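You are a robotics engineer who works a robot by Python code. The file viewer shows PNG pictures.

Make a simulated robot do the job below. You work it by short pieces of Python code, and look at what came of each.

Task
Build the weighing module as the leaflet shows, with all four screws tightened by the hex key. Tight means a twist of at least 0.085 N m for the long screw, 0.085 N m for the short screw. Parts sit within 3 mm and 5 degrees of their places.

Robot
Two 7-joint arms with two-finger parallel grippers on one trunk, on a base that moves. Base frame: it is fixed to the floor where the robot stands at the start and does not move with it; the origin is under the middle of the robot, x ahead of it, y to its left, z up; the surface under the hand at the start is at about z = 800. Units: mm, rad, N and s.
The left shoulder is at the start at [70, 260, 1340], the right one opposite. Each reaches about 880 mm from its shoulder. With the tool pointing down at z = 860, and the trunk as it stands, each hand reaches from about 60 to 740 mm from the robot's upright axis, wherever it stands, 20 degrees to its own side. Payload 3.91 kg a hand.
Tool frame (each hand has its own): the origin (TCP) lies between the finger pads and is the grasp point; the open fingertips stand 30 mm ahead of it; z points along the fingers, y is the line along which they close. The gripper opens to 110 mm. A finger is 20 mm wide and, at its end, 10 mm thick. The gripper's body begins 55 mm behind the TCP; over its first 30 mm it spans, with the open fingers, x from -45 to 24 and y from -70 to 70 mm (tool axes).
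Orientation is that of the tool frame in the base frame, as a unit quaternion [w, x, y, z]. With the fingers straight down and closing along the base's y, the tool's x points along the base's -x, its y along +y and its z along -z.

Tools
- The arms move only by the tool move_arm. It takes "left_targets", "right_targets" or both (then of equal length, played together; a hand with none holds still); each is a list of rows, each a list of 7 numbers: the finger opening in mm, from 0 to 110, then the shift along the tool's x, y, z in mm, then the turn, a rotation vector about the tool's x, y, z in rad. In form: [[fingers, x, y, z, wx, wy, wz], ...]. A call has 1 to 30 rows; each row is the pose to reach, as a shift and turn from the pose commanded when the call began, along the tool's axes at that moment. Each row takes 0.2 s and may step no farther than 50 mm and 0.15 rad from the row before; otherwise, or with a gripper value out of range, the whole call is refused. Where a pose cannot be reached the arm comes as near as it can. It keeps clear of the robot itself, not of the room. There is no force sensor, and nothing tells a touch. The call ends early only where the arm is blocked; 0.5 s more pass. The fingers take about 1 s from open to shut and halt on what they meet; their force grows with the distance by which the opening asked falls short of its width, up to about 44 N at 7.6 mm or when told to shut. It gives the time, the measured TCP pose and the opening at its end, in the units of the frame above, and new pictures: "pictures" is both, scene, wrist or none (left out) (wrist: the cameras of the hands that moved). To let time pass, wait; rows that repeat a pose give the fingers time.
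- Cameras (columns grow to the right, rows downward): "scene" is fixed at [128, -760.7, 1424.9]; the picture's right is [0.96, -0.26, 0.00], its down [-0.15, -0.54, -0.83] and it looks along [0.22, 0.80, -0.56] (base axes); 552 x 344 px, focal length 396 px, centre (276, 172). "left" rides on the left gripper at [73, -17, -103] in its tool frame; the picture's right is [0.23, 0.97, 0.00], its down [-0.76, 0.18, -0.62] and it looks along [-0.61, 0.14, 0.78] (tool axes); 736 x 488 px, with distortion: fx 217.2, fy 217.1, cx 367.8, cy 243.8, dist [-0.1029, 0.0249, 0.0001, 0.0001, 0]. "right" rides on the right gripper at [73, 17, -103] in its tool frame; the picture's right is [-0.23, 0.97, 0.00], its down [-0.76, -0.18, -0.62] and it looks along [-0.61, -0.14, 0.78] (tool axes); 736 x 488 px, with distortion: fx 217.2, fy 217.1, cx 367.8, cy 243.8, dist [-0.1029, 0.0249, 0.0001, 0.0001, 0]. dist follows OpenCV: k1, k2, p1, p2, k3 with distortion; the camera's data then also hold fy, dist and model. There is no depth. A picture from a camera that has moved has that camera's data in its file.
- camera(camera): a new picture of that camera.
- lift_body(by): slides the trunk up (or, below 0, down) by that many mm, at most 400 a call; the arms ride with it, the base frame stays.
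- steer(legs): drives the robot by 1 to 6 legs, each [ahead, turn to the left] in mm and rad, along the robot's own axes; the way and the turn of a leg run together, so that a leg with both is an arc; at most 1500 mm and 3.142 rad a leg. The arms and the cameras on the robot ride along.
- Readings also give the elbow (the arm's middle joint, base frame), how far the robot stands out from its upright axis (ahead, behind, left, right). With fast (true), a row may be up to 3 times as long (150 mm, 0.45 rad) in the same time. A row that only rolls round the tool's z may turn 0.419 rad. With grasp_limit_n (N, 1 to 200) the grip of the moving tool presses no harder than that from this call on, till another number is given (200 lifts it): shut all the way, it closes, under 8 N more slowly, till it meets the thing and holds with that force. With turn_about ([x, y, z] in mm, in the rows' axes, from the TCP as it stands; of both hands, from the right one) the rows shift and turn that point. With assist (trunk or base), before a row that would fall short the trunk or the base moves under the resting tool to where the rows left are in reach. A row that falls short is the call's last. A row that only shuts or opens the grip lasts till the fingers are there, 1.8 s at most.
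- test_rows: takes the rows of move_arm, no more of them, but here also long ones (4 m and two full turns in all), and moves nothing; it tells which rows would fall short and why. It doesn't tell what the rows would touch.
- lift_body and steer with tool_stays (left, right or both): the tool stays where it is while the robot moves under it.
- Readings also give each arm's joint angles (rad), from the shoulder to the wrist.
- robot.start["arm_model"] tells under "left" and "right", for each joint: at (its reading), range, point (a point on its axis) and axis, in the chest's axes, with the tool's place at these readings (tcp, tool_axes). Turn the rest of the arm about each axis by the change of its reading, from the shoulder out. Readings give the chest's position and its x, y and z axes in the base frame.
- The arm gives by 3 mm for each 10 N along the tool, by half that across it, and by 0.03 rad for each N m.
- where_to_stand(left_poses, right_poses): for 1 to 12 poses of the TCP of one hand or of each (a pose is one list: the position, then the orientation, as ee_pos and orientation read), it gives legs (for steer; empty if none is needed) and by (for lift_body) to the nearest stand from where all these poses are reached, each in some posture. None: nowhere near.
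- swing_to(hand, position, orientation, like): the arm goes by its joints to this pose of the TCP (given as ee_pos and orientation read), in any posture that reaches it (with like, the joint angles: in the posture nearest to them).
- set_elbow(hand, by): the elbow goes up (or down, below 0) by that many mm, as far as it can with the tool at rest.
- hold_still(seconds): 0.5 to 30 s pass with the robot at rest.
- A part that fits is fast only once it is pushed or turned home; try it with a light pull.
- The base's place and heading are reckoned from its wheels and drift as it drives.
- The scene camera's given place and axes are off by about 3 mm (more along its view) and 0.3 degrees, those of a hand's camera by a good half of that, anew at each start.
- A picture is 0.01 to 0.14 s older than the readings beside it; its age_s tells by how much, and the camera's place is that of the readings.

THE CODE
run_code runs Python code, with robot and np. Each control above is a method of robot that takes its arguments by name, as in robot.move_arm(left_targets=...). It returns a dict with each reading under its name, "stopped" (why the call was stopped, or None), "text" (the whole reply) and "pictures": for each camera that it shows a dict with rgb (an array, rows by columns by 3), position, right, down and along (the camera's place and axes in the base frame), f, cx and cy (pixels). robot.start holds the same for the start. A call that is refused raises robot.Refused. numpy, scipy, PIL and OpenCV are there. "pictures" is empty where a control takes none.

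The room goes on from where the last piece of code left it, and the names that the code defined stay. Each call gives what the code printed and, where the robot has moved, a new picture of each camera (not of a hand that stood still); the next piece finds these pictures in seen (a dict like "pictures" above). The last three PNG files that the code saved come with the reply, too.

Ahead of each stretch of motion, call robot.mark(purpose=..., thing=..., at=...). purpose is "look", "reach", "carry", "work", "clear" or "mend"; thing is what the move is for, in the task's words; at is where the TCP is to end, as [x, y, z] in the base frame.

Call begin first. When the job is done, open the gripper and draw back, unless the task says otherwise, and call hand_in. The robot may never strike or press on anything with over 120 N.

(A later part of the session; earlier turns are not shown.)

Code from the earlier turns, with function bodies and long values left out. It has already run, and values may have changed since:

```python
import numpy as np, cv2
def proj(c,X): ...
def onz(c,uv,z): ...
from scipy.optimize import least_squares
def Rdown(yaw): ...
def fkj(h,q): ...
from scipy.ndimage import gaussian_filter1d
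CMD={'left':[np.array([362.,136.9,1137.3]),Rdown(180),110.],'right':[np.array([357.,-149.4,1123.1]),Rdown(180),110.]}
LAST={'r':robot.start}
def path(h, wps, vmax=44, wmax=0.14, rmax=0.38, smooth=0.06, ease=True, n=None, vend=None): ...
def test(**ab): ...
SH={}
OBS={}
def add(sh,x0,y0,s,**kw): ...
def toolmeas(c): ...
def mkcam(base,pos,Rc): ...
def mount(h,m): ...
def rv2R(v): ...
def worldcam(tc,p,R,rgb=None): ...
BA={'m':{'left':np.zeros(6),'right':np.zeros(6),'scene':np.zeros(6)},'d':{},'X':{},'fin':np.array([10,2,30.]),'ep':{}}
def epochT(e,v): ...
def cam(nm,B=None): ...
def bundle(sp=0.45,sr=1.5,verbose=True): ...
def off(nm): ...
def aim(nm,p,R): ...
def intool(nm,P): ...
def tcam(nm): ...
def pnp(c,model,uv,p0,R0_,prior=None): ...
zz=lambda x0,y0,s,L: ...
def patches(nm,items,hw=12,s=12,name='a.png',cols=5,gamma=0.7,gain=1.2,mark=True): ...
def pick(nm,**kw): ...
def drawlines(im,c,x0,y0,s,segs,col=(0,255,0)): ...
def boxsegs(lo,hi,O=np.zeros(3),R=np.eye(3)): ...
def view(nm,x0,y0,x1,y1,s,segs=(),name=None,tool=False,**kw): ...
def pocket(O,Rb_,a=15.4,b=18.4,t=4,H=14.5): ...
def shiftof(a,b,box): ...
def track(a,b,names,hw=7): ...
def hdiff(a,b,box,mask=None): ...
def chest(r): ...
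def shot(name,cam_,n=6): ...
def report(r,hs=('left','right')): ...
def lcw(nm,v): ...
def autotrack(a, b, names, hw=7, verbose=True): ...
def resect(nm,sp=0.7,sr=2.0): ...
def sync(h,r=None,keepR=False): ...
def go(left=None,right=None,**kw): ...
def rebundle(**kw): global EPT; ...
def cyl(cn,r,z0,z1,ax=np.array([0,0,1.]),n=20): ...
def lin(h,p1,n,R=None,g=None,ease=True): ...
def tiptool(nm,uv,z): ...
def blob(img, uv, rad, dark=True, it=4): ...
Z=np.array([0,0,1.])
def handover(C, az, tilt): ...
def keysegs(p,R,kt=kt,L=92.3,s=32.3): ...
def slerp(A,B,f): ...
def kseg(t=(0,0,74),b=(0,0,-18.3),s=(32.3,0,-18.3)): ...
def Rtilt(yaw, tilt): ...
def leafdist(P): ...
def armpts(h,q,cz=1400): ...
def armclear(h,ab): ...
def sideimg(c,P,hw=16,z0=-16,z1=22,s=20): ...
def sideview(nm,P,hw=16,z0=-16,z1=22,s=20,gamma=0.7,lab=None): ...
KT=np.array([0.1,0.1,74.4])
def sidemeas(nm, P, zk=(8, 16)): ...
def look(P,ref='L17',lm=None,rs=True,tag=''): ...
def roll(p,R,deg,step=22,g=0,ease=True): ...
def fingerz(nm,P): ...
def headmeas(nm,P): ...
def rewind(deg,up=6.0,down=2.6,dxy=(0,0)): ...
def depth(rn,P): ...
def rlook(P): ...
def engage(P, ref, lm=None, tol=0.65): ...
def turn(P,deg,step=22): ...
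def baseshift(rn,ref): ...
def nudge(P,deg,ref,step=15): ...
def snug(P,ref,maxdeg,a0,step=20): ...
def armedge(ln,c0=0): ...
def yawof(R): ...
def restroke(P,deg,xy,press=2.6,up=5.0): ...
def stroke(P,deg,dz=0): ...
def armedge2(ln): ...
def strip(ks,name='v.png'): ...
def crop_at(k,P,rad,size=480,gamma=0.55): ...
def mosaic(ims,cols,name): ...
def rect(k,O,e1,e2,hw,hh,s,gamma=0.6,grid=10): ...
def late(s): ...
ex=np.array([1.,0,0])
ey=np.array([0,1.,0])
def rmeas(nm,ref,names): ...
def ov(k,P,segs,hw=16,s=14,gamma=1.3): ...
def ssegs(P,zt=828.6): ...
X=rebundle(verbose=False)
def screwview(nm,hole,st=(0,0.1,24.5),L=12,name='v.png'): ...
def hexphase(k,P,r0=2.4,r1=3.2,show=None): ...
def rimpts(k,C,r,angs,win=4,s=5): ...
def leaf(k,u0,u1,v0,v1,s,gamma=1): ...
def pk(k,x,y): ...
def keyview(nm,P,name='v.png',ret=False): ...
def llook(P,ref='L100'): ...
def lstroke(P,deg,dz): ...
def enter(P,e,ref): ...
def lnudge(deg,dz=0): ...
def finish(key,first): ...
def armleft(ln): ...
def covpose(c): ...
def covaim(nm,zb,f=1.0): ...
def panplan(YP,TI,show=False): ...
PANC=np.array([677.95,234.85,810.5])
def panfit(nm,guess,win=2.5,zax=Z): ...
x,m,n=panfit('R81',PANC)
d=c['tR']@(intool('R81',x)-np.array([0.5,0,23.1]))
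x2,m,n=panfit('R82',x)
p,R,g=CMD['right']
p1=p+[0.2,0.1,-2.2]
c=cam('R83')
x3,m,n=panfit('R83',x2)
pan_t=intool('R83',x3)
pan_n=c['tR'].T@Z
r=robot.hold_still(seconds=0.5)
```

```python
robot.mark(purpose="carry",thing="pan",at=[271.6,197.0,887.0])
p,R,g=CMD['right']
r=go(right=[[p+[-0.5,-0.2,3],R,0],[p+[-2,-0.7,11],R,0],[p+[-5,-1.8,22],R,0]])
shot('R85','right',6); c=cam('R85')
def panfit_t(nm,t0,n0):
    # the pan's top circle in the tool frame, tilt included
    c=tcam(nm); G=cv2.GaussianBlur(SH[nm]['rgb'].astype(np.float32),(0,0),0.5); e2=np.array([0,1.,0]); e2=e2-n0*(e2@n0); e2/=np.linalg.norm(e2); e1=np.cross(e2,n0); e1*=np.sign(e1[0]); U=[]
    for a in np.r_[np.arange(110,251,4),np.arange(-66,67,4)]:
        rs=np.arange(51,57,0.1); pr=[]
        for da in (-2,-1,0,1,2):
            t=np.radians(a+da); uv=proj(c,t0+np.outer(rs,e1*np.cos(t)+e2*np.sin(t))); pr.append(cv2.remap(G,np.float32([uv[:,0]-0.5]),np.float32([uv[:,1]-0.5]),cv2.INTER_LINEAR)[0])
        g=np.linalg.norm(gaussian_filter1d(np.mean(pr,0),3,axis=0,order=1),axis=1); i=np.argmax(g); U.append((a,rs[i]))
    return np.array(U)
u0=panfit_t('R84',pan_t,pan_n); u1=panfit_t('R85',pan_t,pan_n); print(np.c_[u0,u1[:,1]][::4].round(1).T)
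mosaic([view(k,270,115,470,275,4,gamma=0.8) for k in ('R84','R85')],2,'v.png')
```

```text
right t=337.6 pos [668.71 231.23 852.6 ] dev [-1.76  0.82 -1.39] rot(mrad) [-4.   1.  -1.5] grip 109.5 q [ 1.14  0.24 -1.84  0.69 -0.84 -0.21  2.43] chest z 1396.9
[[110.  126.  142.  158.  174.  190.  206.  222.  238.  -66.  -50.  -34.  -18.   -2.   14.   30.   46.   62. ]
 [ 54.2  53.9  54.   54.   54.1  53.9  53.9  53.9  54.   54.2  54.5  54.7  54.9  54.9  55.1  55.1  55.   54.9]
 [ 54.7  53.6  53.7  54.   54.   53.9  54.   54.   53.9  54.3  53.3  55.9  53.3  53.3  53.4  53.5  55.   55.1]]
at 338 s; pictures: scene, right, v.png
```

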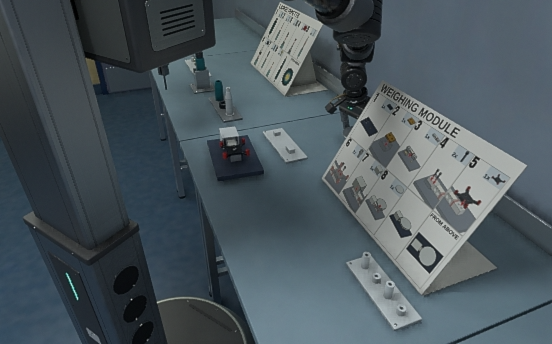

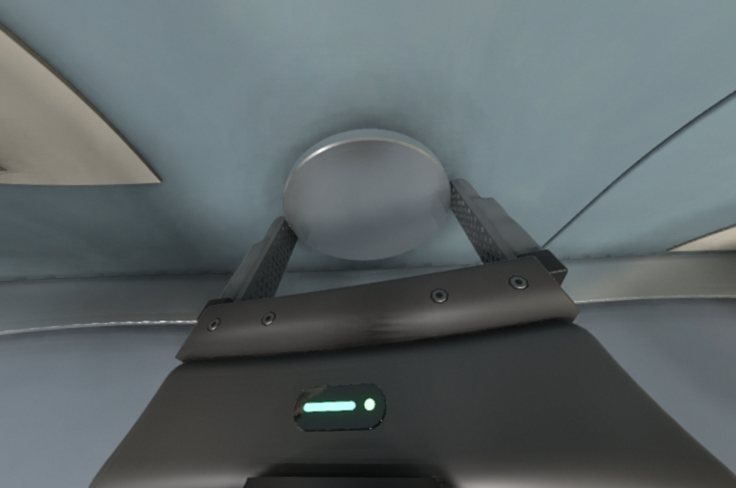

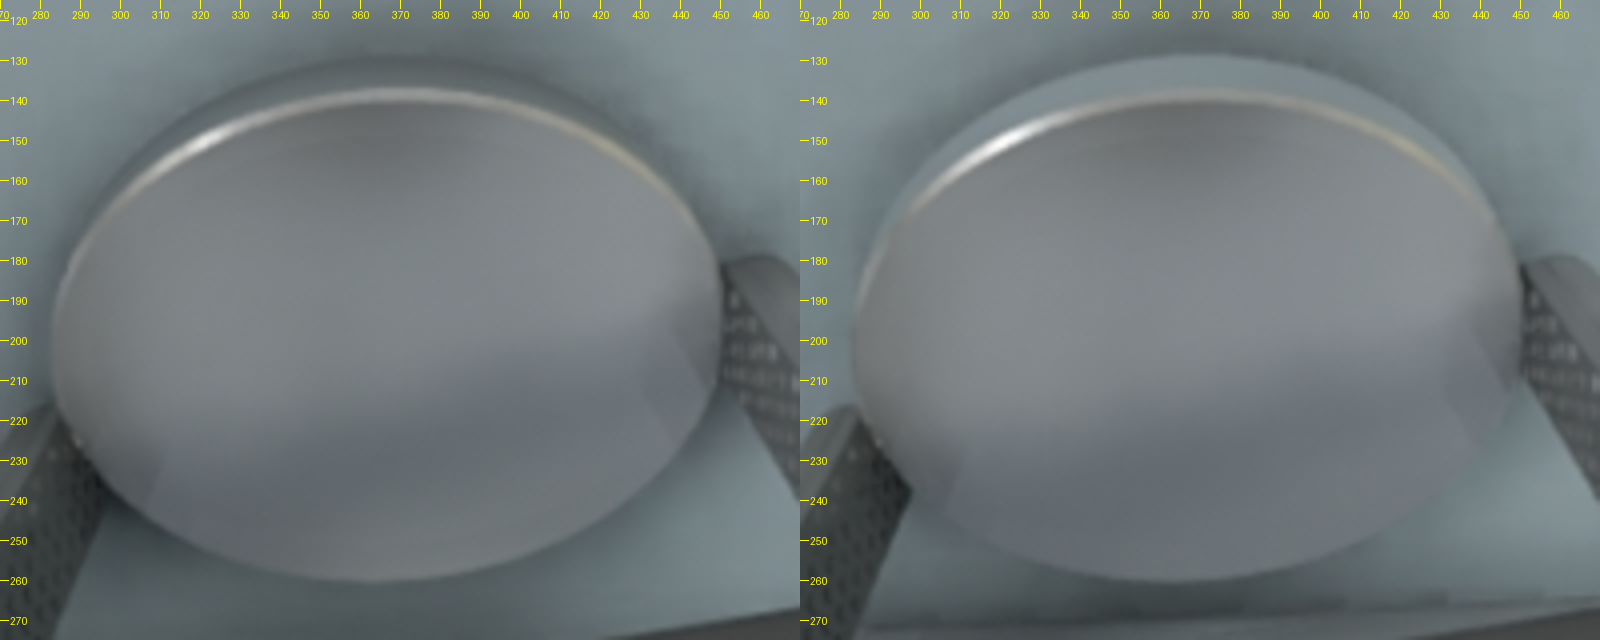

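```python
pan_c=pan_t+np.array([0.3,0,-0.1])
def level(yaw):
    R=Rtilt(yaw,16); n=R@pan_n; ax=np.cross(n,Z); return rv2R(ax)@R
PT_=np.array([271.45,203.7,0]); Rf=level(268); offB=np.array([-2.0,1.5,0.3])
ph=np.r_[PT_[:2],876.8]-Rf@pan_c-offB
p,R,g=CMD['right']
ab=path('right',[(p+[-25,-2,38],level(206),0),((520,222,915),level(226),0),((380,207,922),level(250),0),(ph+[22,2,22],level(266),0),(ph+[0,0,12],Rf,0),(ph,Rf,0)],vmax=36,rmax=0.12,smooth=0.05)
print(len(ab),armclear('right',ab),ph); print(np.round([a[0] for a in ab],0))
r=go(right=ab)
shot('R86','right',6); c=cam('R86')
patches('R86',['base_fr','base_nr','plate_nr','plate_fr','qnr','qfr','c1','c2','plate_nl','base_nl'],hw=14,s=10,name='a.png')
```

```text
14 (117, array([ 1.11,  0.16, -2.  ,  1.93, -1.04, -0.82,  2.39]), array([ 495.,   46., 1220.]), array([ 309.,  167., 1144.])) [272.98 194.82 898.51]
[[660. 230. 868.]
 [636. 228. 890.]
 [604. 226. 899.]
 [570. 225. 906.]
 [535. 223. 912.]
 [501. 220. 916.]
 [466. 216. 918.]
 [431. 212. 919.]
 [396. 209. 921.]
 [362. 205. 922.]
 [327. 201. 921.]
 [294. 197. 915.]
 [279. 195. 905.]
 [273. 195. 899.]]
right t=340.9 pos [269.61 197.29 898.1 ] dev [-3.37  2.47 -0.41] rot(mrad) [-3.2 -0.1  3.8] grip 109.5 q [ 1.15  0.13 -2.05  1.94 -1.01 -0.81  2.43] chest z 1397.1
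at 341 s; pictures: scene, right, a.png
```

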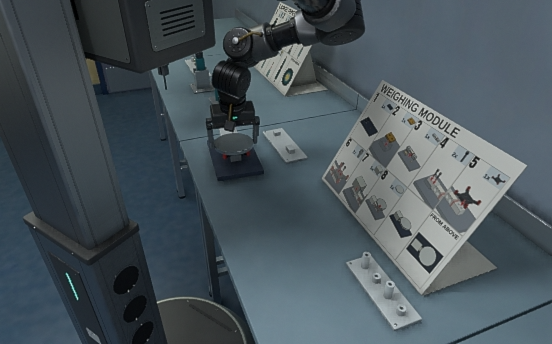

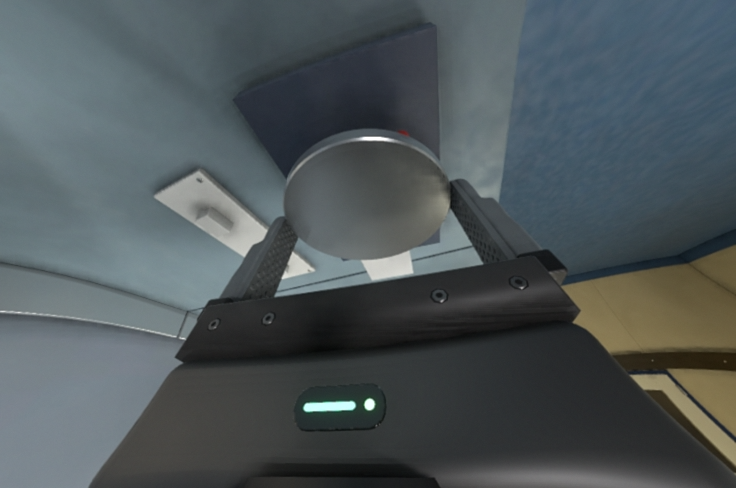

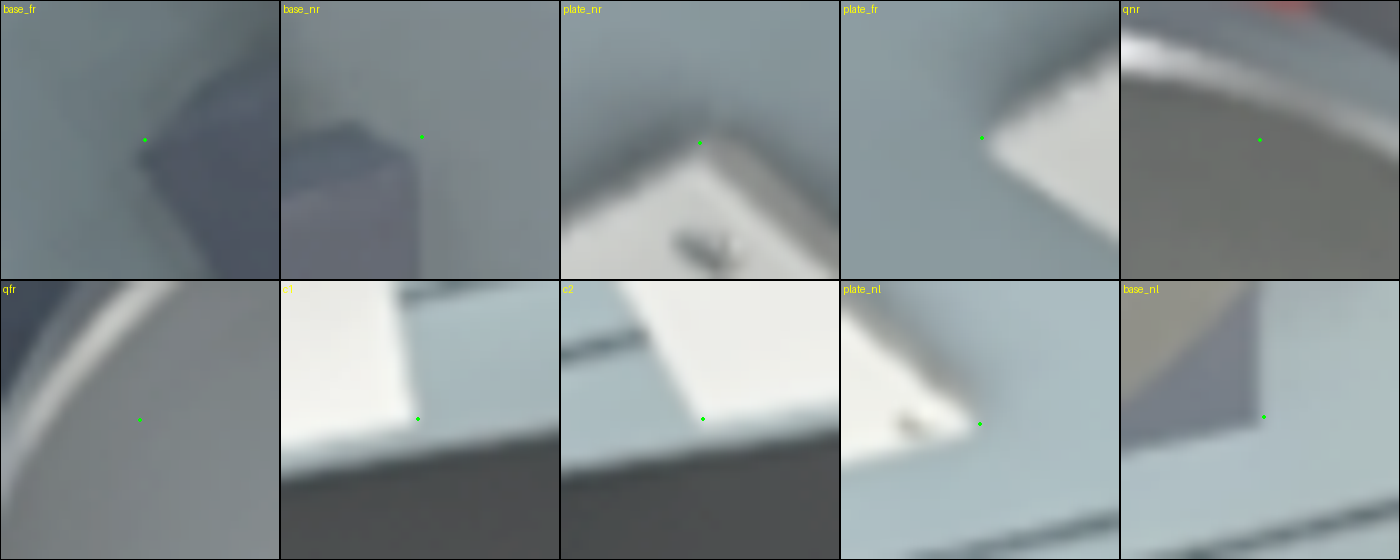

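```python
for k in ('c1','c2','c3','c4'): X[k]=X[k]+[0.2,-0.6,0]
pick('R86',base_fr=(138,157),base_nr=(415,153),plate_nr=(699,152),plate_fr=(985,147),plate_nl=(979,430),base_nl=(1261,424),c1=(416,424),c2=(701,426))
resect('R86'); c=cam('R86')
def panpose(c):
    Pw=c['tp']+c['tR']@pan_c; print('pan top centre',Pw.round(2),'offset',(Pw-PT_)[:2].round(2),'tilt mrad',(1000*(c['tR']@pan_n)[:2]).round(1)); return Pw
Pw=panpose(c)
u1=panfit_t('R86',pan_t,pan_n); print(np.c_[u0,u1[:,1]][::4].round(1).T)
print({k:(proj(c,X[k])-OBS[('R86',k)]).round(1).tolist() for (s_,k) in OBS if s_=='R86'})
shot('L160','left',6); shot('S40','scene',6)
mosaic([crop_at('L160',Pw-[0,0,15],85,size=680,gamma=0.8),crop_at('S40',Pw-[0,0,15],85,size=680,gamma=0.8)],2,'v.png')
```

```text
R86 n 8 rms 0.15 d [-0.52 -0.48 -0.58 -0.5  -0.41 -1.01] off [-3.38  2.39 -0.59] [-3.3  0.1  0.5]
pan top centre [270.07 204.52 875.88] offset [-1.38  0.82] tilt mrad [0.1 3.3]
[[110.  126.  142.  158.  174.  190.  206.  222.  238.  -66.  -50.  -34.  -18.   -2.   14.   30.   46.   62. ]
 [ 54.2  53.9  54.   54.   54.1  53.9  53.9  53.9  54.   54.2  54.5  54.7  54.9  54.9  55.1  55.1  55.   54.9]
 [ 53.6  53.7  56.3  53.6  53.7  53.9  54.   53.8  53.7  53.6  53.6  54.7  54.9  53.4  55.1  53.5  53.6  53.6]]
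{'base_fr': [0.3, -0.2], 'base_nr': [-0.0, -0.0], 'plate_nr': [0.0, 0.2], 'plate_fr': [-0.2, 0.1], 'plate_nl': [0.1, -0.1], 'base_nl': [0.1, -0.0], 'c1': [-0.2, 0.0], 'c2': [-0.2, -0.1]}
at 341 s; pictures: v.png
```

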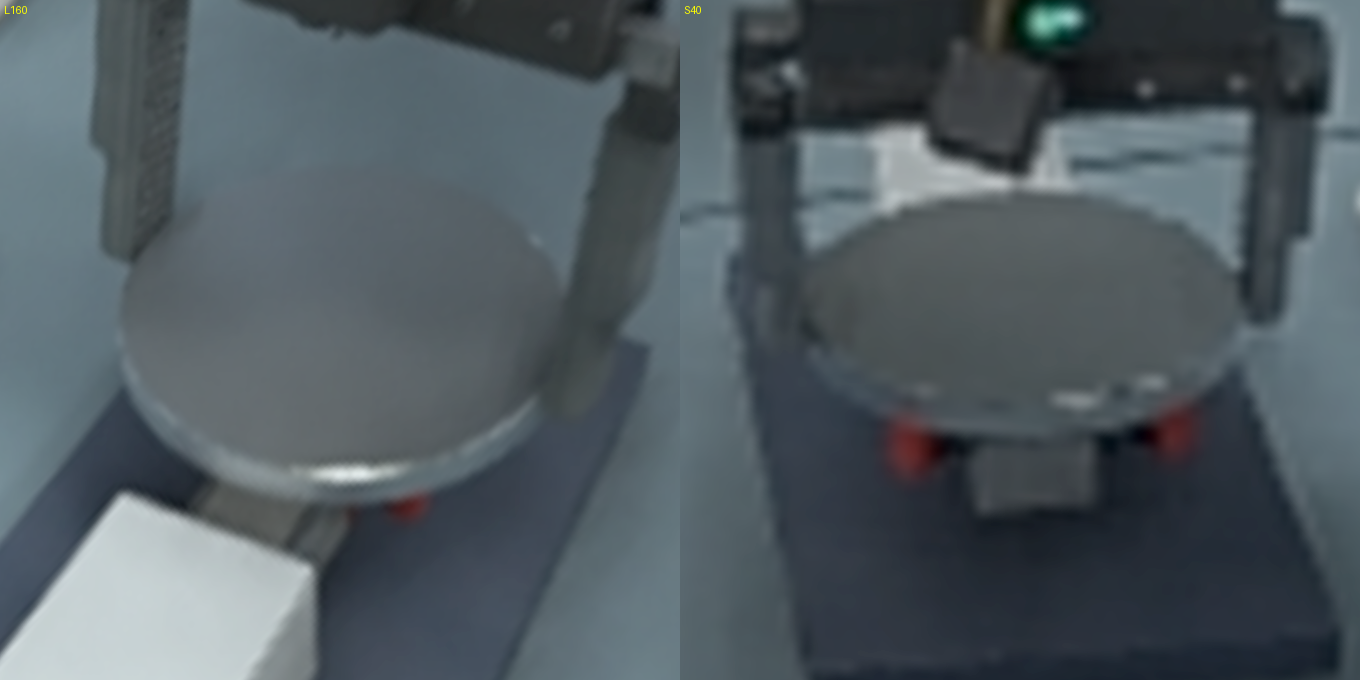

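```python
PLM=['base_fr','base_nr','plate_nr','plate_fr','plate_nl','base_nl','c1','c2']
p,R,g=CMD['right']; e=PT_-Pw; d=np.array([0.75*e[0],0.75*e[1],-2.2])
r=go(right=[[p+d*[0.9,0.9,0.4],R,0],[p+d,R,0]],quiet=True)
c=rmeas('R87','R86',PLM); Pw=panpose(c)
if np.linalg.norm((Pw-PT_)[:2])<0.9:
    p,R,g=CMD['right']; e=PT_-Pw; d=np.array([0.5*e[0],0.5*e[1],-4.0])
    r=go(right=[[p+d*[0.9,0.9,0.5],R,0],[p+d,R,0]],quiet=True)
    c=rmeas('R88','R86',PLM); Pw=panpose(c)
```

```text
R87 n 8 rms 0.32 d [ 0.1  -0.4   0.01  0.27  0.32 -1.77] off [-2.5   2.93  0.18] [-2.7  0.9  0.8]
pan top centre [271.96 204.46 874.46] offset [0.51 0.76] tilt mrad [0.9 2.7]
at 342 s; pictures: scene
```

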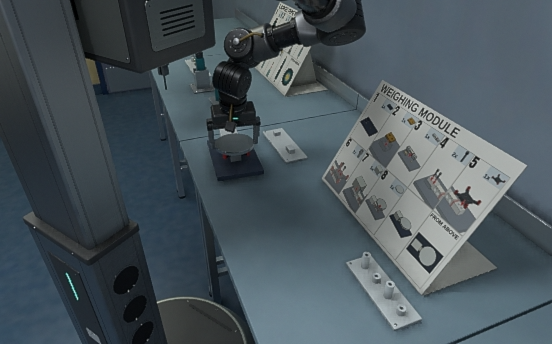

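```python
p,R,g=CMD['right']; d=np.array([-0.25,-0.6,-4.5])
r=go(right=[[p+d*[1,1,0.3],R,0],[p+d,R,0]])
c=rmeas('R88','R86',PLM); Pw=panpose(c)
u1=panfit_t('R88',pan_t,pan_n); print(np.c_[u0,u1[:,1]][::4].round(1).T)
```

```text
right t=342.4 pos [270.8  195.29 891.9 ] dev [-2.96  1.68  0.09] rot(mrad) [-3.2  0.3  1. ] grip 109.5 q [ 1.13  0.14 -2.05  1.92 -0.98 -0.81  2.39] chest z 1397.1
R88 n 8 rms 1.65 d [-0.24  1.05 -0.52  1.08  0.73 -1.62] off [-2.6   2.41 -0.5 ] [-1.9  1.6 -1.2]
pan top centre [271.61 203.36 869.29] offset [ 0.16 -0.34] tilt mrad [1.6 1.9]
[[110.  126.  142.  158.  174.  190.  206.  222.  238.  -66.  -50.  -34.  -18.   -2.   14.   30.   46.   62. ]
 [ 54.2  53.9  54.   54.   54.1  53.9  53.9  53.9  54.   54.2  54.5  54.7  54.9  54.9  55.1  55.1  55.   54.9]
 [ 54.2  53.4  53.2  52.9  52.6  52.5  53.6  53.5  53.3  53.5  53.4  54.6  54.6  53.1  53.1  53.2  53.4  53.6]]
at 342 s; pictures: scene, right
```

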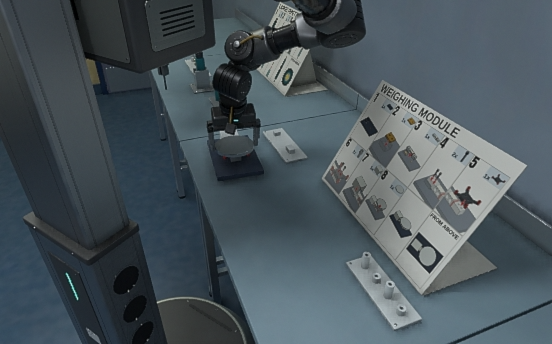

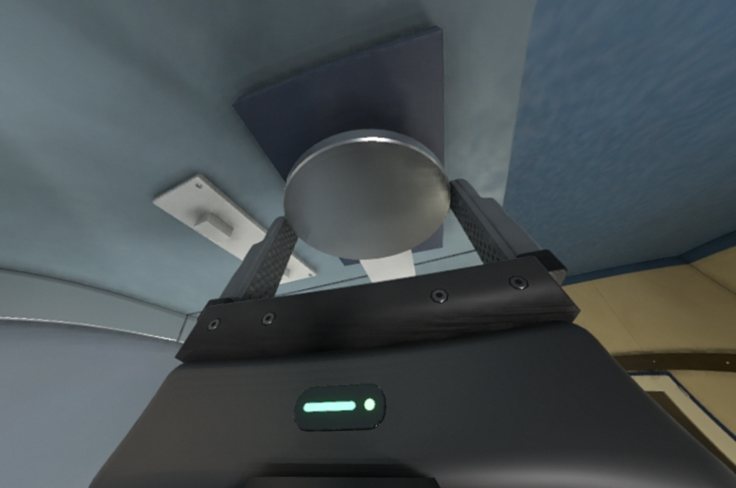

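```python
c=cam('R88'); res_={k:(proj(c,X[k])-OBS[('R88',k)]).round(1) for (s_,k) in OBS if s_=='R88'}; print(res_)
for k,v in res_.items():
    if np.linalg.norm(v)>1.2: OBS.pop(('R88',k))
resect('R88'); c=cam('R88'); Pw=panpose(c)
shot('L161','left',6); shot('S41','scene',6)
mosaic([crop_at('L161',Pw-[0,0,15],85,size=600,gamma=0.8),crop_at('S41',Pw-[0,0,15],85,size=600,gamma=0.8),view('R87',270,115,470,275,3,gamma=0.8),view('R88',270,115,470,275,3,gamma=0.8)],2,'v.png')
for k in ('R86','R87','R88'):
    print(k,shiftof('R86',k,(345,122,395,146))[0],shiftof('R86',k,(372,250,392,262))[0])
```

```text
{'base_fr': array([ 0.1, -0.3]), 'base_nr': array([-0.1,  0.2]), 'plate_nr': array([0.4, 0.2]), 'plate_fr': array([-0.1, -0. ]), 'plate_nl': array([-0.3, -0.5]), 'base_nl': array([-0.1, -0.8]), 'c1': array([0.4, 4.5]), 'c2': array([2.1, 4.2])}
R88 n 6 rms 0.22 d [-0.31  1.2  -0.88 -0.86 -0.39 -1.73] off [-2.67  2.56 -0.86] [-3.9  0.5 -1.3]
pan top centre [271.56 203.46 868.91] offset [ 0.11 -0.24] tilt mrad [0.5 3.9]
R86 [0. 0.] [0. 0.]
R87 [ 0.02 -0.  ] [-0.07  0.03]
R88 [-0.27  0.5 ] [-1.85 -0.26]
at 342 s; pictures: v.png
```

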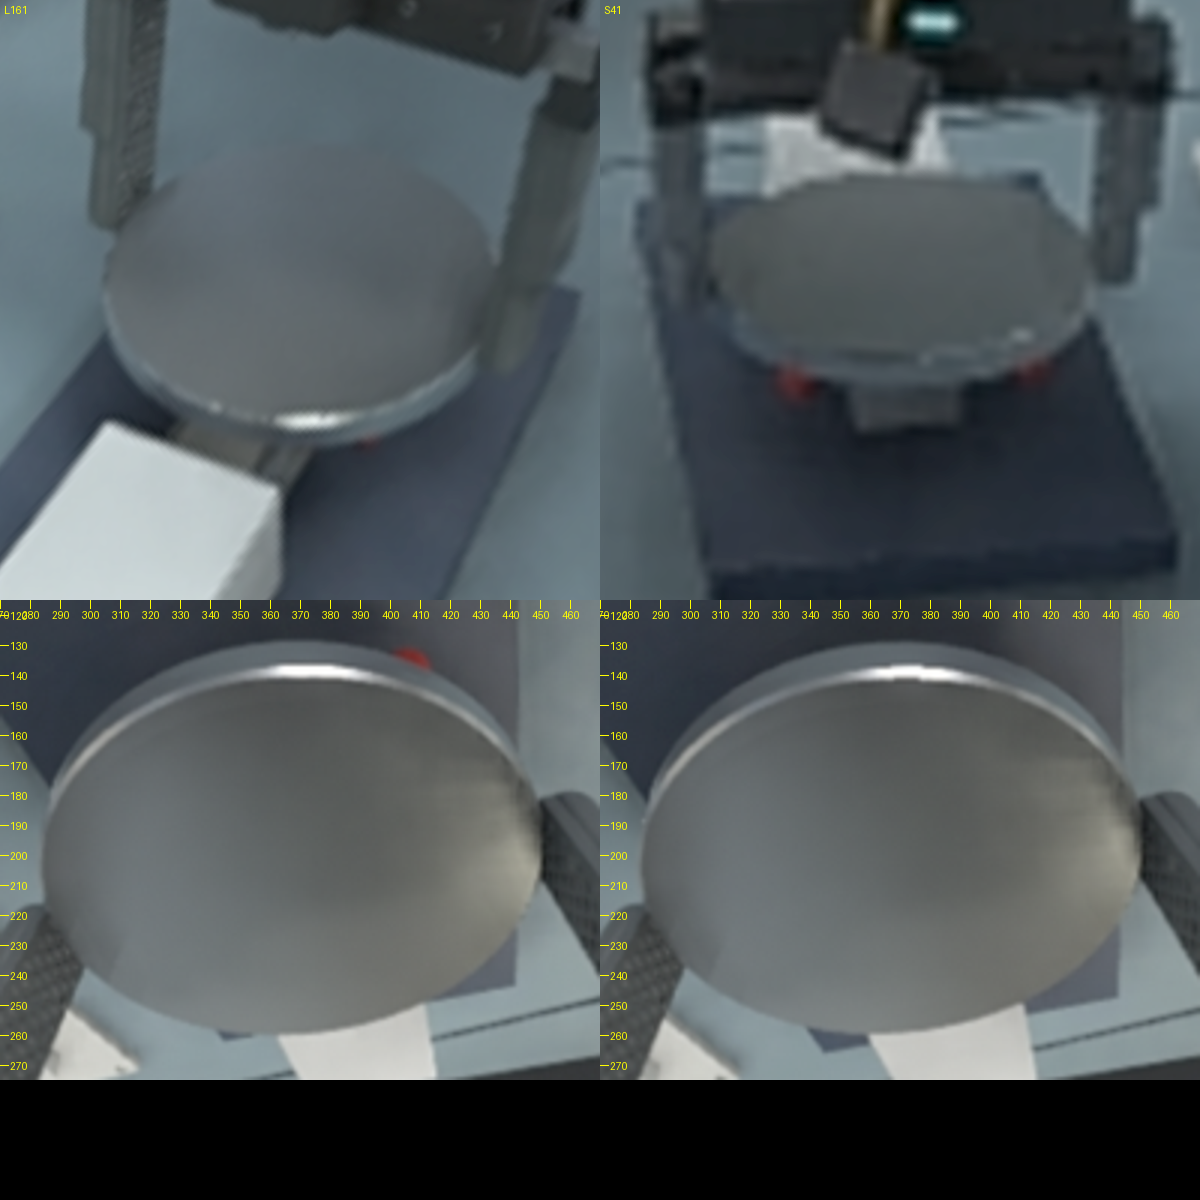

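```python
PLM=['base_fr','base_nr','plate_nr','plate_fr','plate_nl','base_nl']
p,R,g=CMD['right']; d=np.array([0,0,-2.5])
r=go(right=[[p+d*0.5,R,0],[p+d,R,0]])
c=rmeas('R89','R86',PLM); Pw=panpose(c)
u1=panfit_t('R89',pan_t,pan_n); print(np.c_[u0,u1[:,1]][::4].round(1).T); print(shiftof('R86','R89',(345,122,395,146))[0])
```

```text
right t=343.1 pos [271.6  195.58 889.2 ] dev [-2.16  1.98 -0.11] rot(mrad) [-1.8 -1.1  0.8] grip 109.5 q [ 1.13  0.14 -2.06  1.92 -0.98 -0.81  2.38] chest z 1397.1
R89 n 6 rms 0.28 d [-0.22  0.63  0.41 -0.77 -0.59 -1.01] off [-2.88  2.08  0.25] [-1.6 -0.4 -0.9]
pan top centre [271.37 203.03 867.54] offset [-0.08 -0.67] tilt mrad [-0.4  1.6]
[[110.  126.  142.  158.  174.  190.  206.  222.  238.  -66.  -50.  -34.  -18.   -2.   14.   30.   46.   62. ]
 [ 54.2  53.9  54.   54.   54.1  53.9  53.9  53.9  54.   54.2  54.5  54.7  54.9  54.9  55.1  55.1  55.   54.9]
 [ 54.7  53.4  53.5  54.1  53.   53.7  53.8  53.9  53.4  53.5  53.4  54.6  54.7  53.2  53.1  53.3  53.5  53.6]]
[-0.32  0.32]
at 343 s; pictures: scene
```

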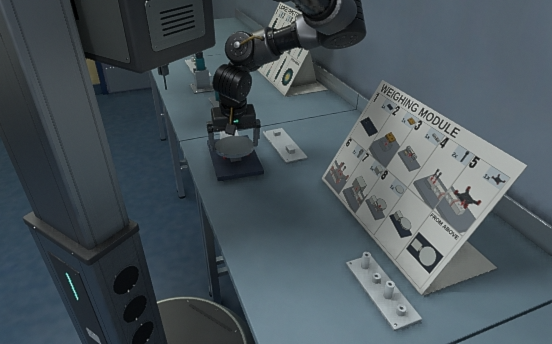

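```python
p,R,g=CMD['right']; d=np.array([0,0.15,-3.2])
r=go(right=[[p+d*0.5,R,0],[p+d,R,0]])
c=rmeas('R90','R89',PLM); Pw=panpose(c)
print(shiftof('R86','R90',(345,122,395,146))[0])
```

```text
right t=343.9 pos [271.6  195.78 888.9 ] dev [-2.16  2.03  2.79] rot(mrad) [-0.3  2.7  4.2] grip 109.5 q [ 1.13  0.14 -2.06  1.92 -0.97 -0.81  2.38] chest z 1399.0
R90 n 6 rms 0.25 d [ 0.08  0.54  0.41 -0.68 -1.66 -2.45] off [-2.72  2.05  3.13] [-0.5  0.4 -0.2]
pan top centre [271.51 203.17 867.22] offset [ 0.06 -0.53] tilt mrad [0.4 0.5]
[ 0.02 -0.  ]
at 344 s; pictures: scene
```

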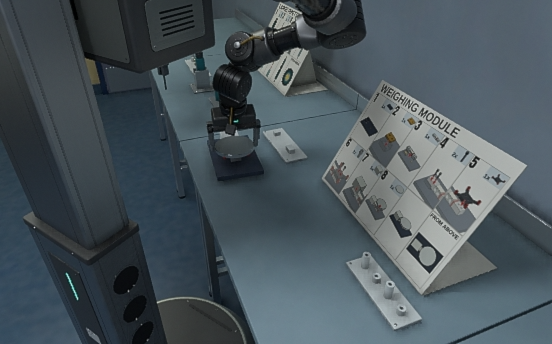

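```python
p,R,g=CMD['right']; hb=np.array([np.cos(np.radians(268)),np.sin(np.radians(268)),0]); p1=p+[0,0,2.7]
robot.mark(purpose="clear",thing="pan",at=(p1+hb*36+[0,0,28]).round(1).tolist())
r=go(right=[[p1,R,0],[p1,R,110]],quiet=True); print(r['right_gripper_width'])
r=go(right=[[p1+hb*d_+[0,0,z_],R,110] for d_,z_ in ((4,0),(10,0),(18,0),(27,3),(33,14),(36,28))])
c=rmeas('R91','R86',PLM+['c1','c2'])
x,m,n=panfit('R91',np.array([271.5,203.4,867.0]),win=3.5); print(x,m,n)
rect('R91',np.array([271.45,203.7,867.0]),ex,ey,70,70,7,gamma=0.8,grid=10).save('v.png')
```

```text
109.8
right t=346.4 pos [269.5  160.89 916.4 ] dev [-3.    3.12 -0.41] rot(mrad) [1.2 1.4 2.6] grip 109.8 q [ 1.17  0.16 -2.08  2.09 -1.09 -0.87  2.56] chest z 1396.7
R91 n 8 rms 1.01 d [ 0.55  0.89 -0.02 -3.59 -1.26 -2.18] off [-1.99  4.05 -0.16] [-2.6  0.5 -0.5]
[271.91 201.82 868.01] 0.30202777854036 56
at 346 s; pictures: scene, right, v.png
```

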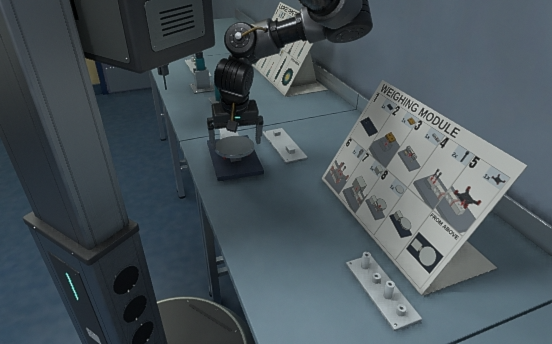

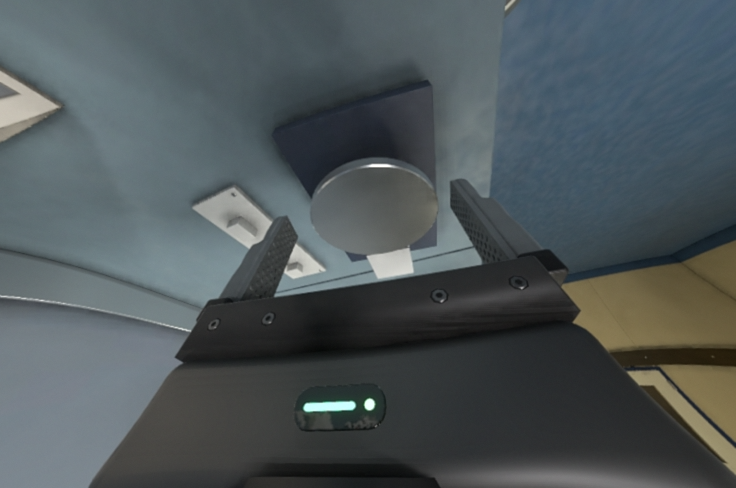

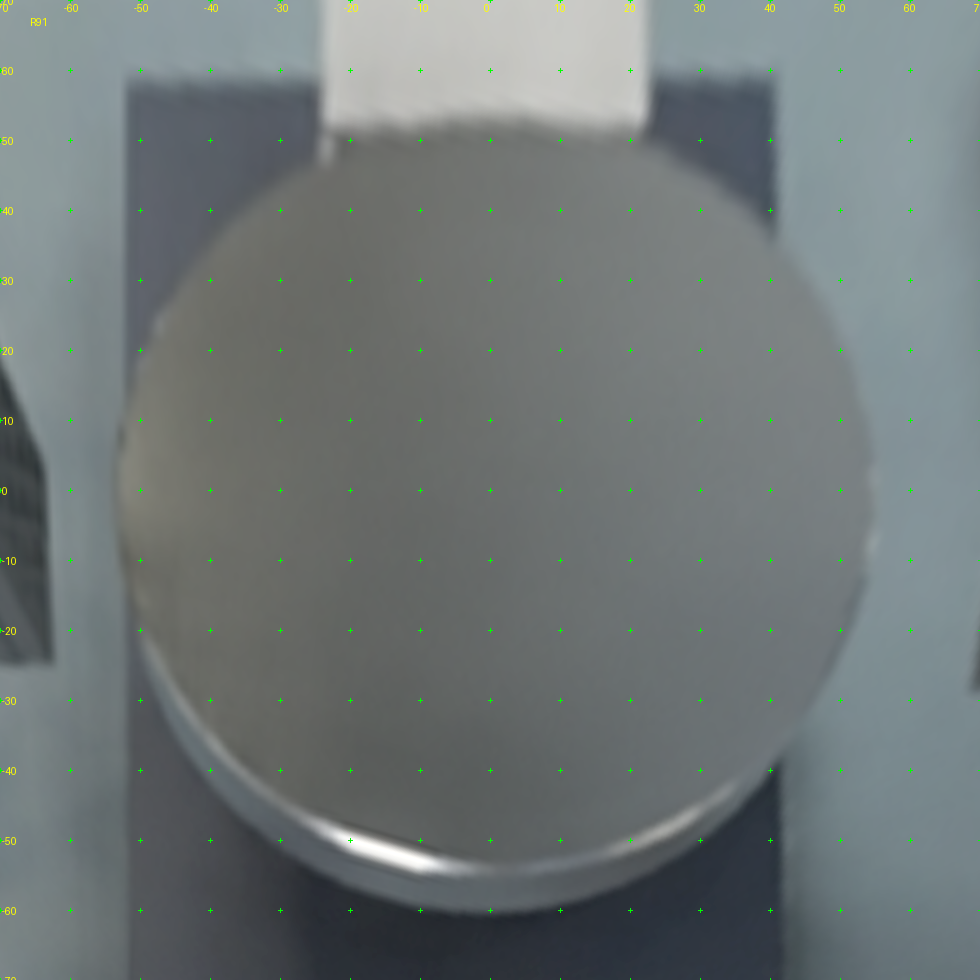

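```python
c=cam('R91'); print({k:(proj(c,X[k])-OBS[('R91',k)]).round(1).tolist() for (s_,k) in OBS if s_=='R91'})
BA['d']['R91']=np.zeros(6)
patches('R91',['base_fr','base_nr','plate_nr','plate_fr','plate_nl','base_nl','base_fl','c1','c2','c4'],hw=14,s=10,name='a.png')
```

```text
{'base_fr': [0.2, 2.3], 'base_nr': [1.9, 2.5], 'plate_nr': [-0.3, -0.0], 'plate_fr': [-0.2, -0.1], 'plate_nl': [-0.0, -0.1], 'base_nl': [0.4, -0.2], 'c1': [-0.1, -0.6], 'c2': [-0.3, -0.7]}
at 346 s; pictures: a.png
```

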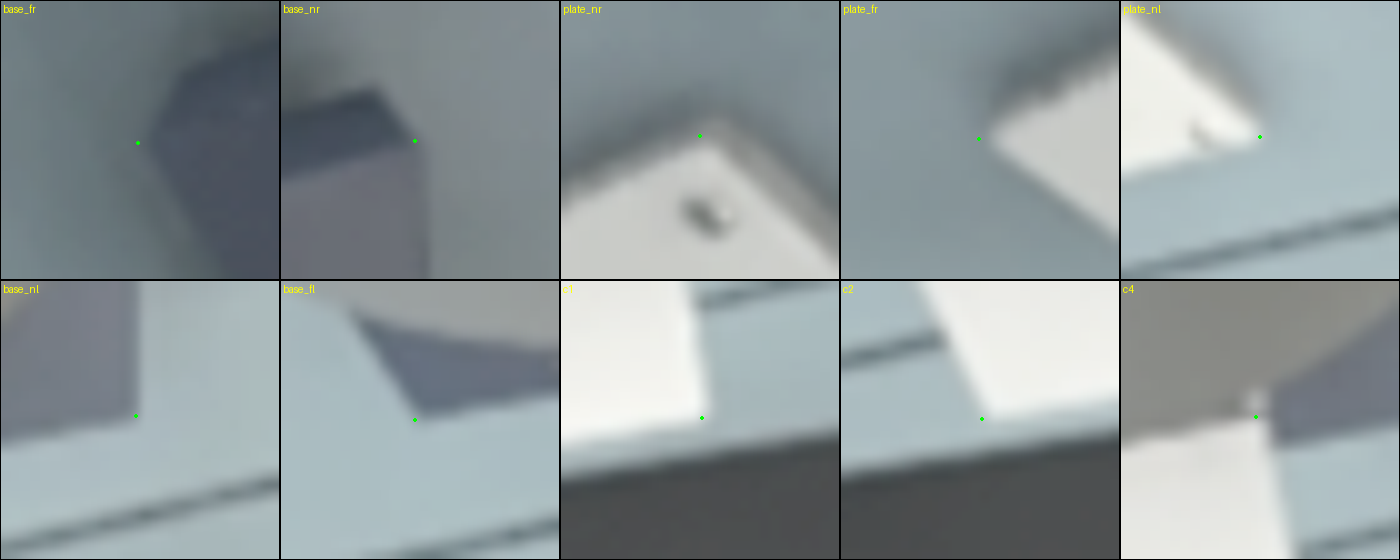

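```python
pick('R91',base_fr=(146,146),base_nr=(424,143),base_fl=(422,423),plate_nr=(706,141),plate_fr=(987,140),plate_nl=(1267,141),base_nl=(139,420),c1=(712,418),c2=(990,422))
resect('R91'); x,m,n=panfit('R91',np.array([271.5,203.0,867.0]),win=3.5); print(x,m,n)
shot('L162','left',6)
patches('L162',['base_fr','base_nr','plate_nr','plate_fr','plate_nl','base_nl','base_fl','c1','c2','c4'],hw=10,s=14,name='a.png')
mosaic([rect(k,np.array([271.45,203.7,867.0]),ex,ey,70,70,5,gamma=0.8,grid=10) for k in ('R91','L162')],2,'v.png')
```

```text
R91 n 9 rms 0.16 d [ 0.62 -0.18 -0.26 -1.   -0.13 -1.31] off [-1.93  2.98 -0.4 ] [-0.1  1.6  0.3]
[271.82 200.93 868.  ] 0.2639161951870115 56
at 346 s; pictures: a.png, v.png
```

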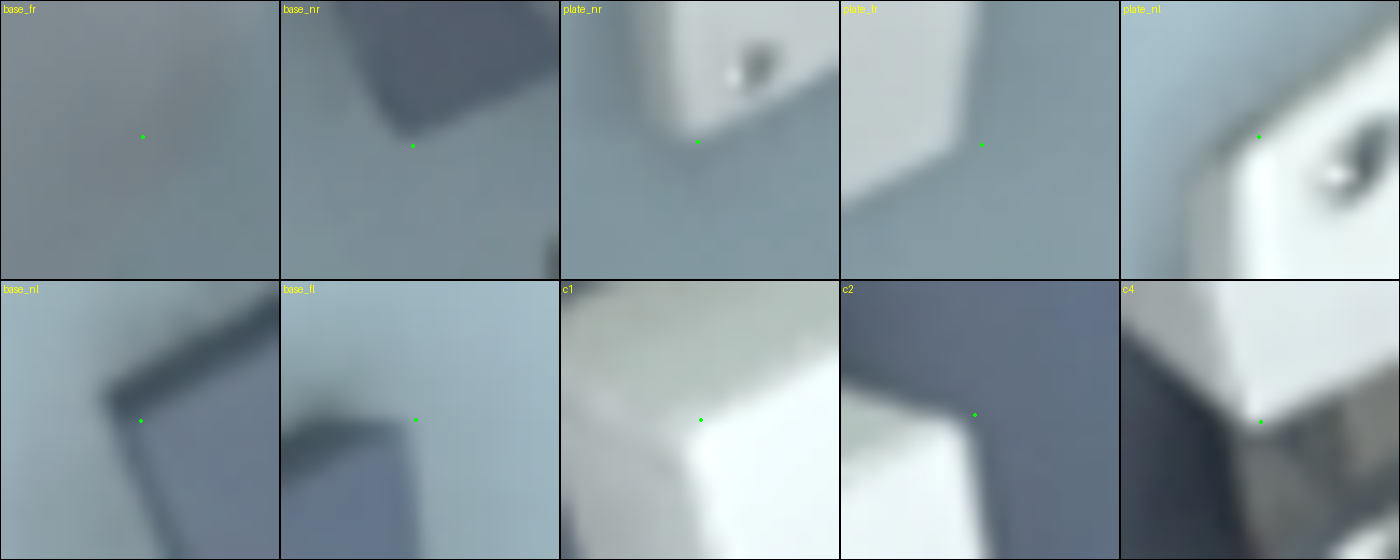

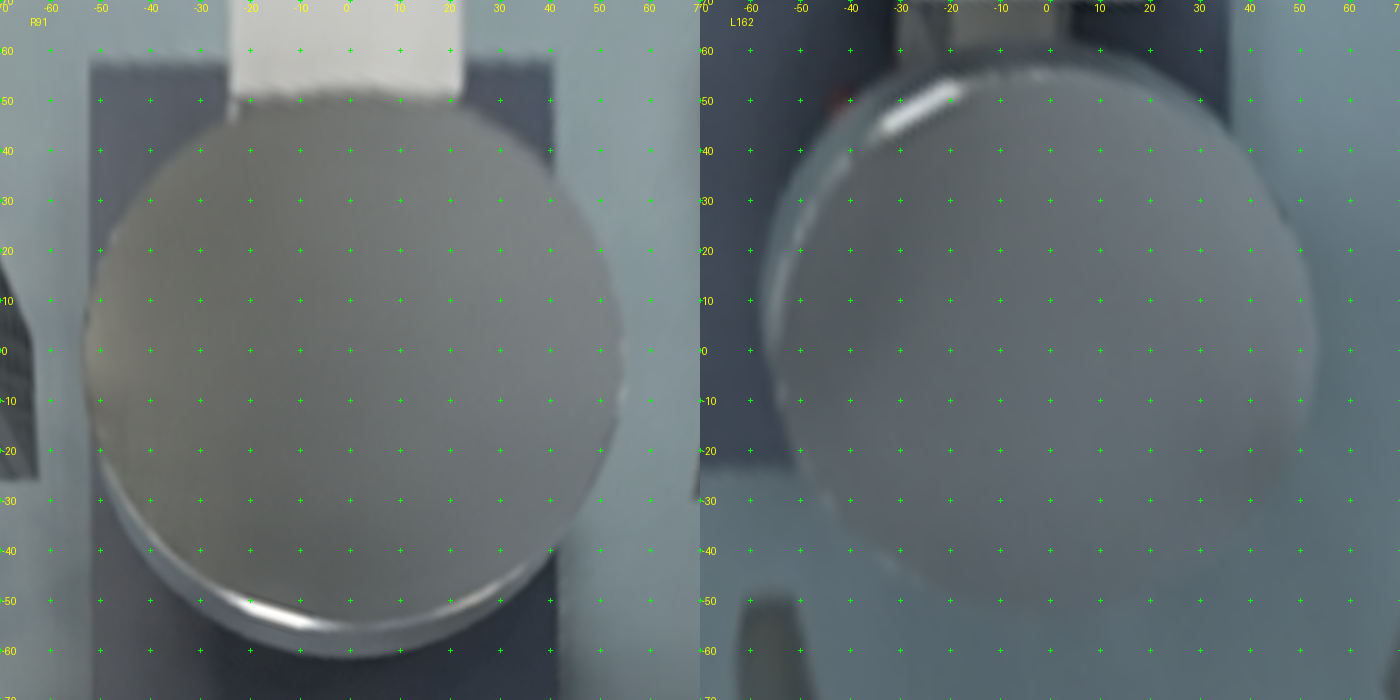

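```python
pick('L162',base_nr=(405,140),plate_nr=(688,143),plate_fr=(958,148),plate_nl=(1247,146),base_nl=(130,424),base_fl=(404,425),c1=(685,436),c2=(965,424),c4=(1252,430))
resect('L162')
def panjoint(ks,x0):
    x=np.array(x0,float)
    for it in range(3):
        U={}
        for k in ks:
            v=x[:2]-cam(k)['position'][:2]; b0=np.degrees(np.arctan2(v[1],v[0])); U[k]=rimpts(k,x[:3],x[3],np.arange(b0-100,b0+101,4),win=3.5-0.5*it,s=8)
        def f(x): return np.concatenate([np.linalg.norm(np.array([onz(cam(k),u,x[2]) for u in U[k]])[:,:2]-x[:2],axis=1)-x[3] for k in ks])
        s=least_squares(f,x,loss='cauchy',f_scale=0.4); x=s.x
    print(x.round(2),np.median(np.abs(s.fun)).round(2),[len(U[k]) for k in ks]); return x
xj=panjoint(['R91','L162'],[271.6,203.7,865.5,54.5])
segs=cyl(np.r_[xj[:2],0],55,xj[2]-8,xj[2],n=60)
u=proj(cam('L162'),xj[:3]).astype(int)
mosaic([view('R91',300,145,450,275,5,segs=segs,gamma=0.7),view('L162',u[0]-42,u[1]-38,u[0]+42,u[1]+38,9,segs=segs,gamma=0.7)],2,'v.png')
```

```text
L162 n 9 rms 0.28 d [ 0.71  0.42 -0.06 -1.93 -0.71  0.38] off [-0.58 -0.13 -0.19] [-3.1  1.2 -0.4]
[272.45 203.77 866.31  53.91] 0.33 [51, 51]
at 346 s; pictures: v.png
```

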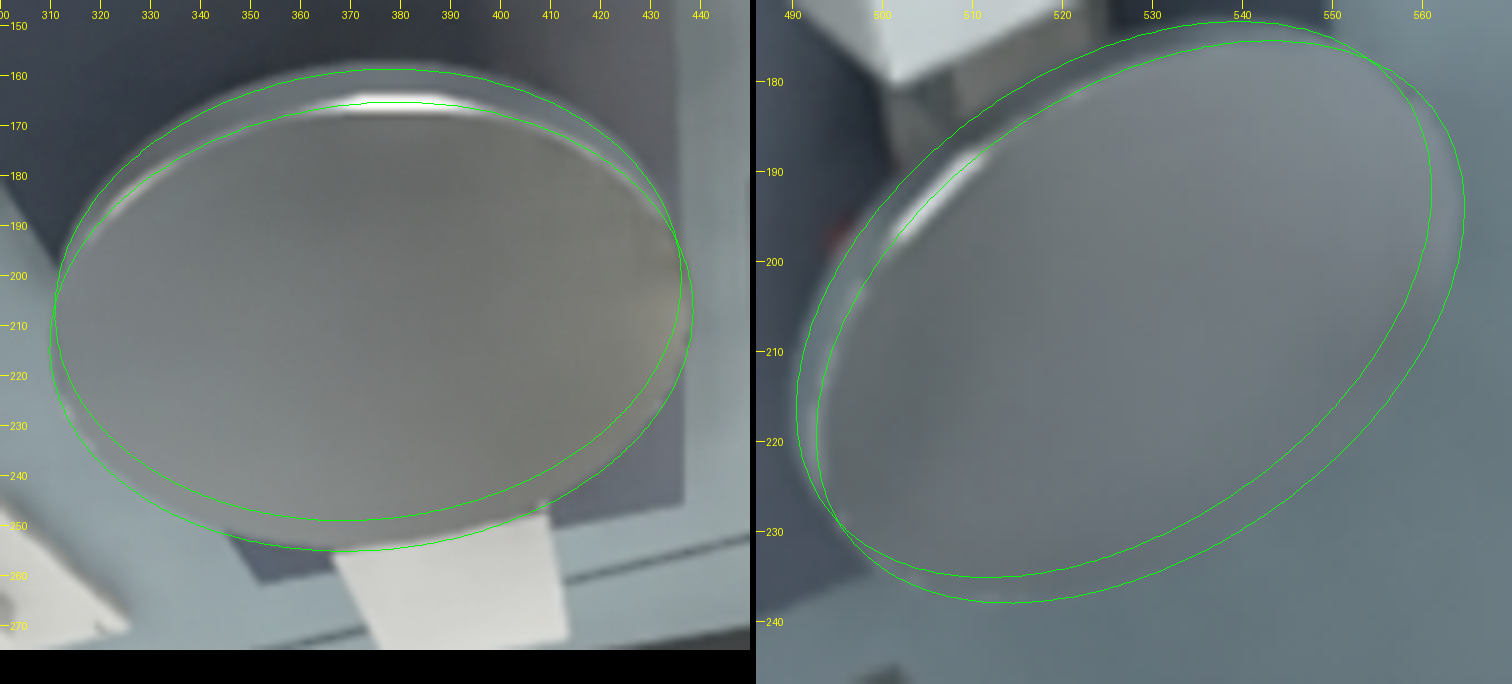

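```python
pR,RR,pLh,RL=handover(np.array([365,161,950.]),-55,45)
print(SH['R34']['cmd'][0],off('R34')[0],SH['L15']['cmd'][0],off('L15')[0], intool('R34',cam('L15')['tp']+cam('L15')['tR']@KT),armedge2('L162'),armleft('L162'))
offR=np.array([-3.3,1.5,-1.3]); offL=off('L15')[0]
ktip=pLh+RL@KT; kt=np.array([10.5,0,26.8]); pR2=ktip-RR@kt; print(ktip,pR2)
pre=pR2-RR[:,2]*30-offR
pr,Rr,_=CMD['right']
ar=path('right',[(pr+[25,-12,35],slerp(Rr,RR,0.3),80),(pre,RR,24)],rmax=0.14,vmax=30,smooth=0.08)
pl,Rl,_=CMD['left']; al=roll(pl,Rl,-70,step=23.5); save=CMD['left']; CMD['left']=al[-1]
Rm=Rdown(170)@rv2R(np.array([0,0,0.])); Rm=slerp(Rdown(115),RL,0.5)
al2=path('left',[((215,330,1065),Rm,0),(pLh-offL-RL[:,2]*45,slerp(Rm,RL,0.9),0),(pLh-offL-RL[:,2]*20,RL,0),(pLh-offL,RL,0)],rmax=0.14,vmax=30,smooth=0.06)
CMD['left']=save; al+=al2
n=max(len(al),len(ar)); print(len(al),len(ar),[round(yawof(a[1])) for a in al]); print(test(left=al+[al[-1]]*(n-len(al)),right=ar+[ar[-1]]*(n-len(ar)))['text'][:400],armclear('right',ar))
print(np.round([a[0]+a[1]@KT for a in al[3::2]]))
```

```text
[371.67 151.8  977.08] [-3.66  1.97 -1.53] [ 330.33  205.92 1000.11] [ 1.67 -0.38  0.38] [12.13  0.87 26.72] 0.1 -1.0
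[365.04 160.77 949.65] [371.65 151.33 976.02]
19 8 [68, 92, 115, 118, 126, 133, 140, 148, 155, 163, 170, 178, -175, -167, -160, -153, -147, -145, -145]
every row is in reach (180, array([ 1.07,  0.94, -1.78,  2.1 , -0.44, -0.15,  0.93]), array([ 575., -223., 1276.]), array([ 506.,  -21., 1182.]))
[[117. 397. 972.]
 [147. 366. 979.]
 [180. 334. 987.]
 [215. 303. 994.]
 [253. 266. 992.]
 [293. 229. 986.]
 [333. 194. 978.]
 [360. 166. 955.]]
at 346 s; pictures: scene
```

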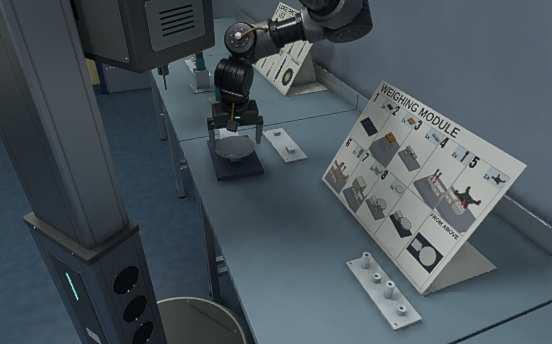

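```python
robot.mark(purpose="reach",thing="hex key, handed to the right hand",at=pR2.round(1).tolist())
r=go(left=al,right=ar)
shot('R92','right',6); shot('L163','left',6)
cl,cr=cam('L163'),cam('R92'); print('key tip in right tool',intool('R92',cl['tp']+cl['tR']@KT),'axis',cr['tR'].T@cl['tR'][:,2])
def fingersegs(c,g):
    S=[]
    for sy in (-1,1): S+=boxsegs([-9.6,min(sy*g/2,sy*(g/2+10)),10],[9.6,max(sy*g/2,sy*(g/2+10)),29.6],c['tp'],c['tR'])
    return S
def keyw(c): 
    a=c['tp']+c['tR']@KT; b=c['tp']+c['tR']@np.array([0.1,0.1,30]); return [(a,b)]+cyl(a,2.7,0,0,c['tR'][:,2],n=8)
mosaic([view('R92',320,150,420,260,7,segs=keyw(cl),gamma=0.7),view('L163',300,130,400,240,7,segs=fingersegs(cr,SH['R92']['g'])+keyw(cl),gamma=0.7)],2,'v.png')
```

```text
left t=350.6 pos [ 334.93  205.4  1002.8 ] dev [1.62 1.16 0.86] rot(mrad) [-0.4  1.  -0.8] grip 4.6 q [ 1.12  0.33 -1.71  1.84 -0.61 -0.23  2.67] chest z 1397.4
right t=350.6 pos [386.63 134.05 999.3 ] dev [-0.49  1.6   0.77] rot(mrad) [ 1.3 -2.  -4.2] grip 24.0 q [ 1.16  0.92 -1.9   2.12 -0.37 -0.16  0.95] chest z 1397.4
key tip in right tool [ 9.6   1.65 60.49] axis [1. 0. 0.]
at 351 s; pictures: scene, right, left, v.png
```

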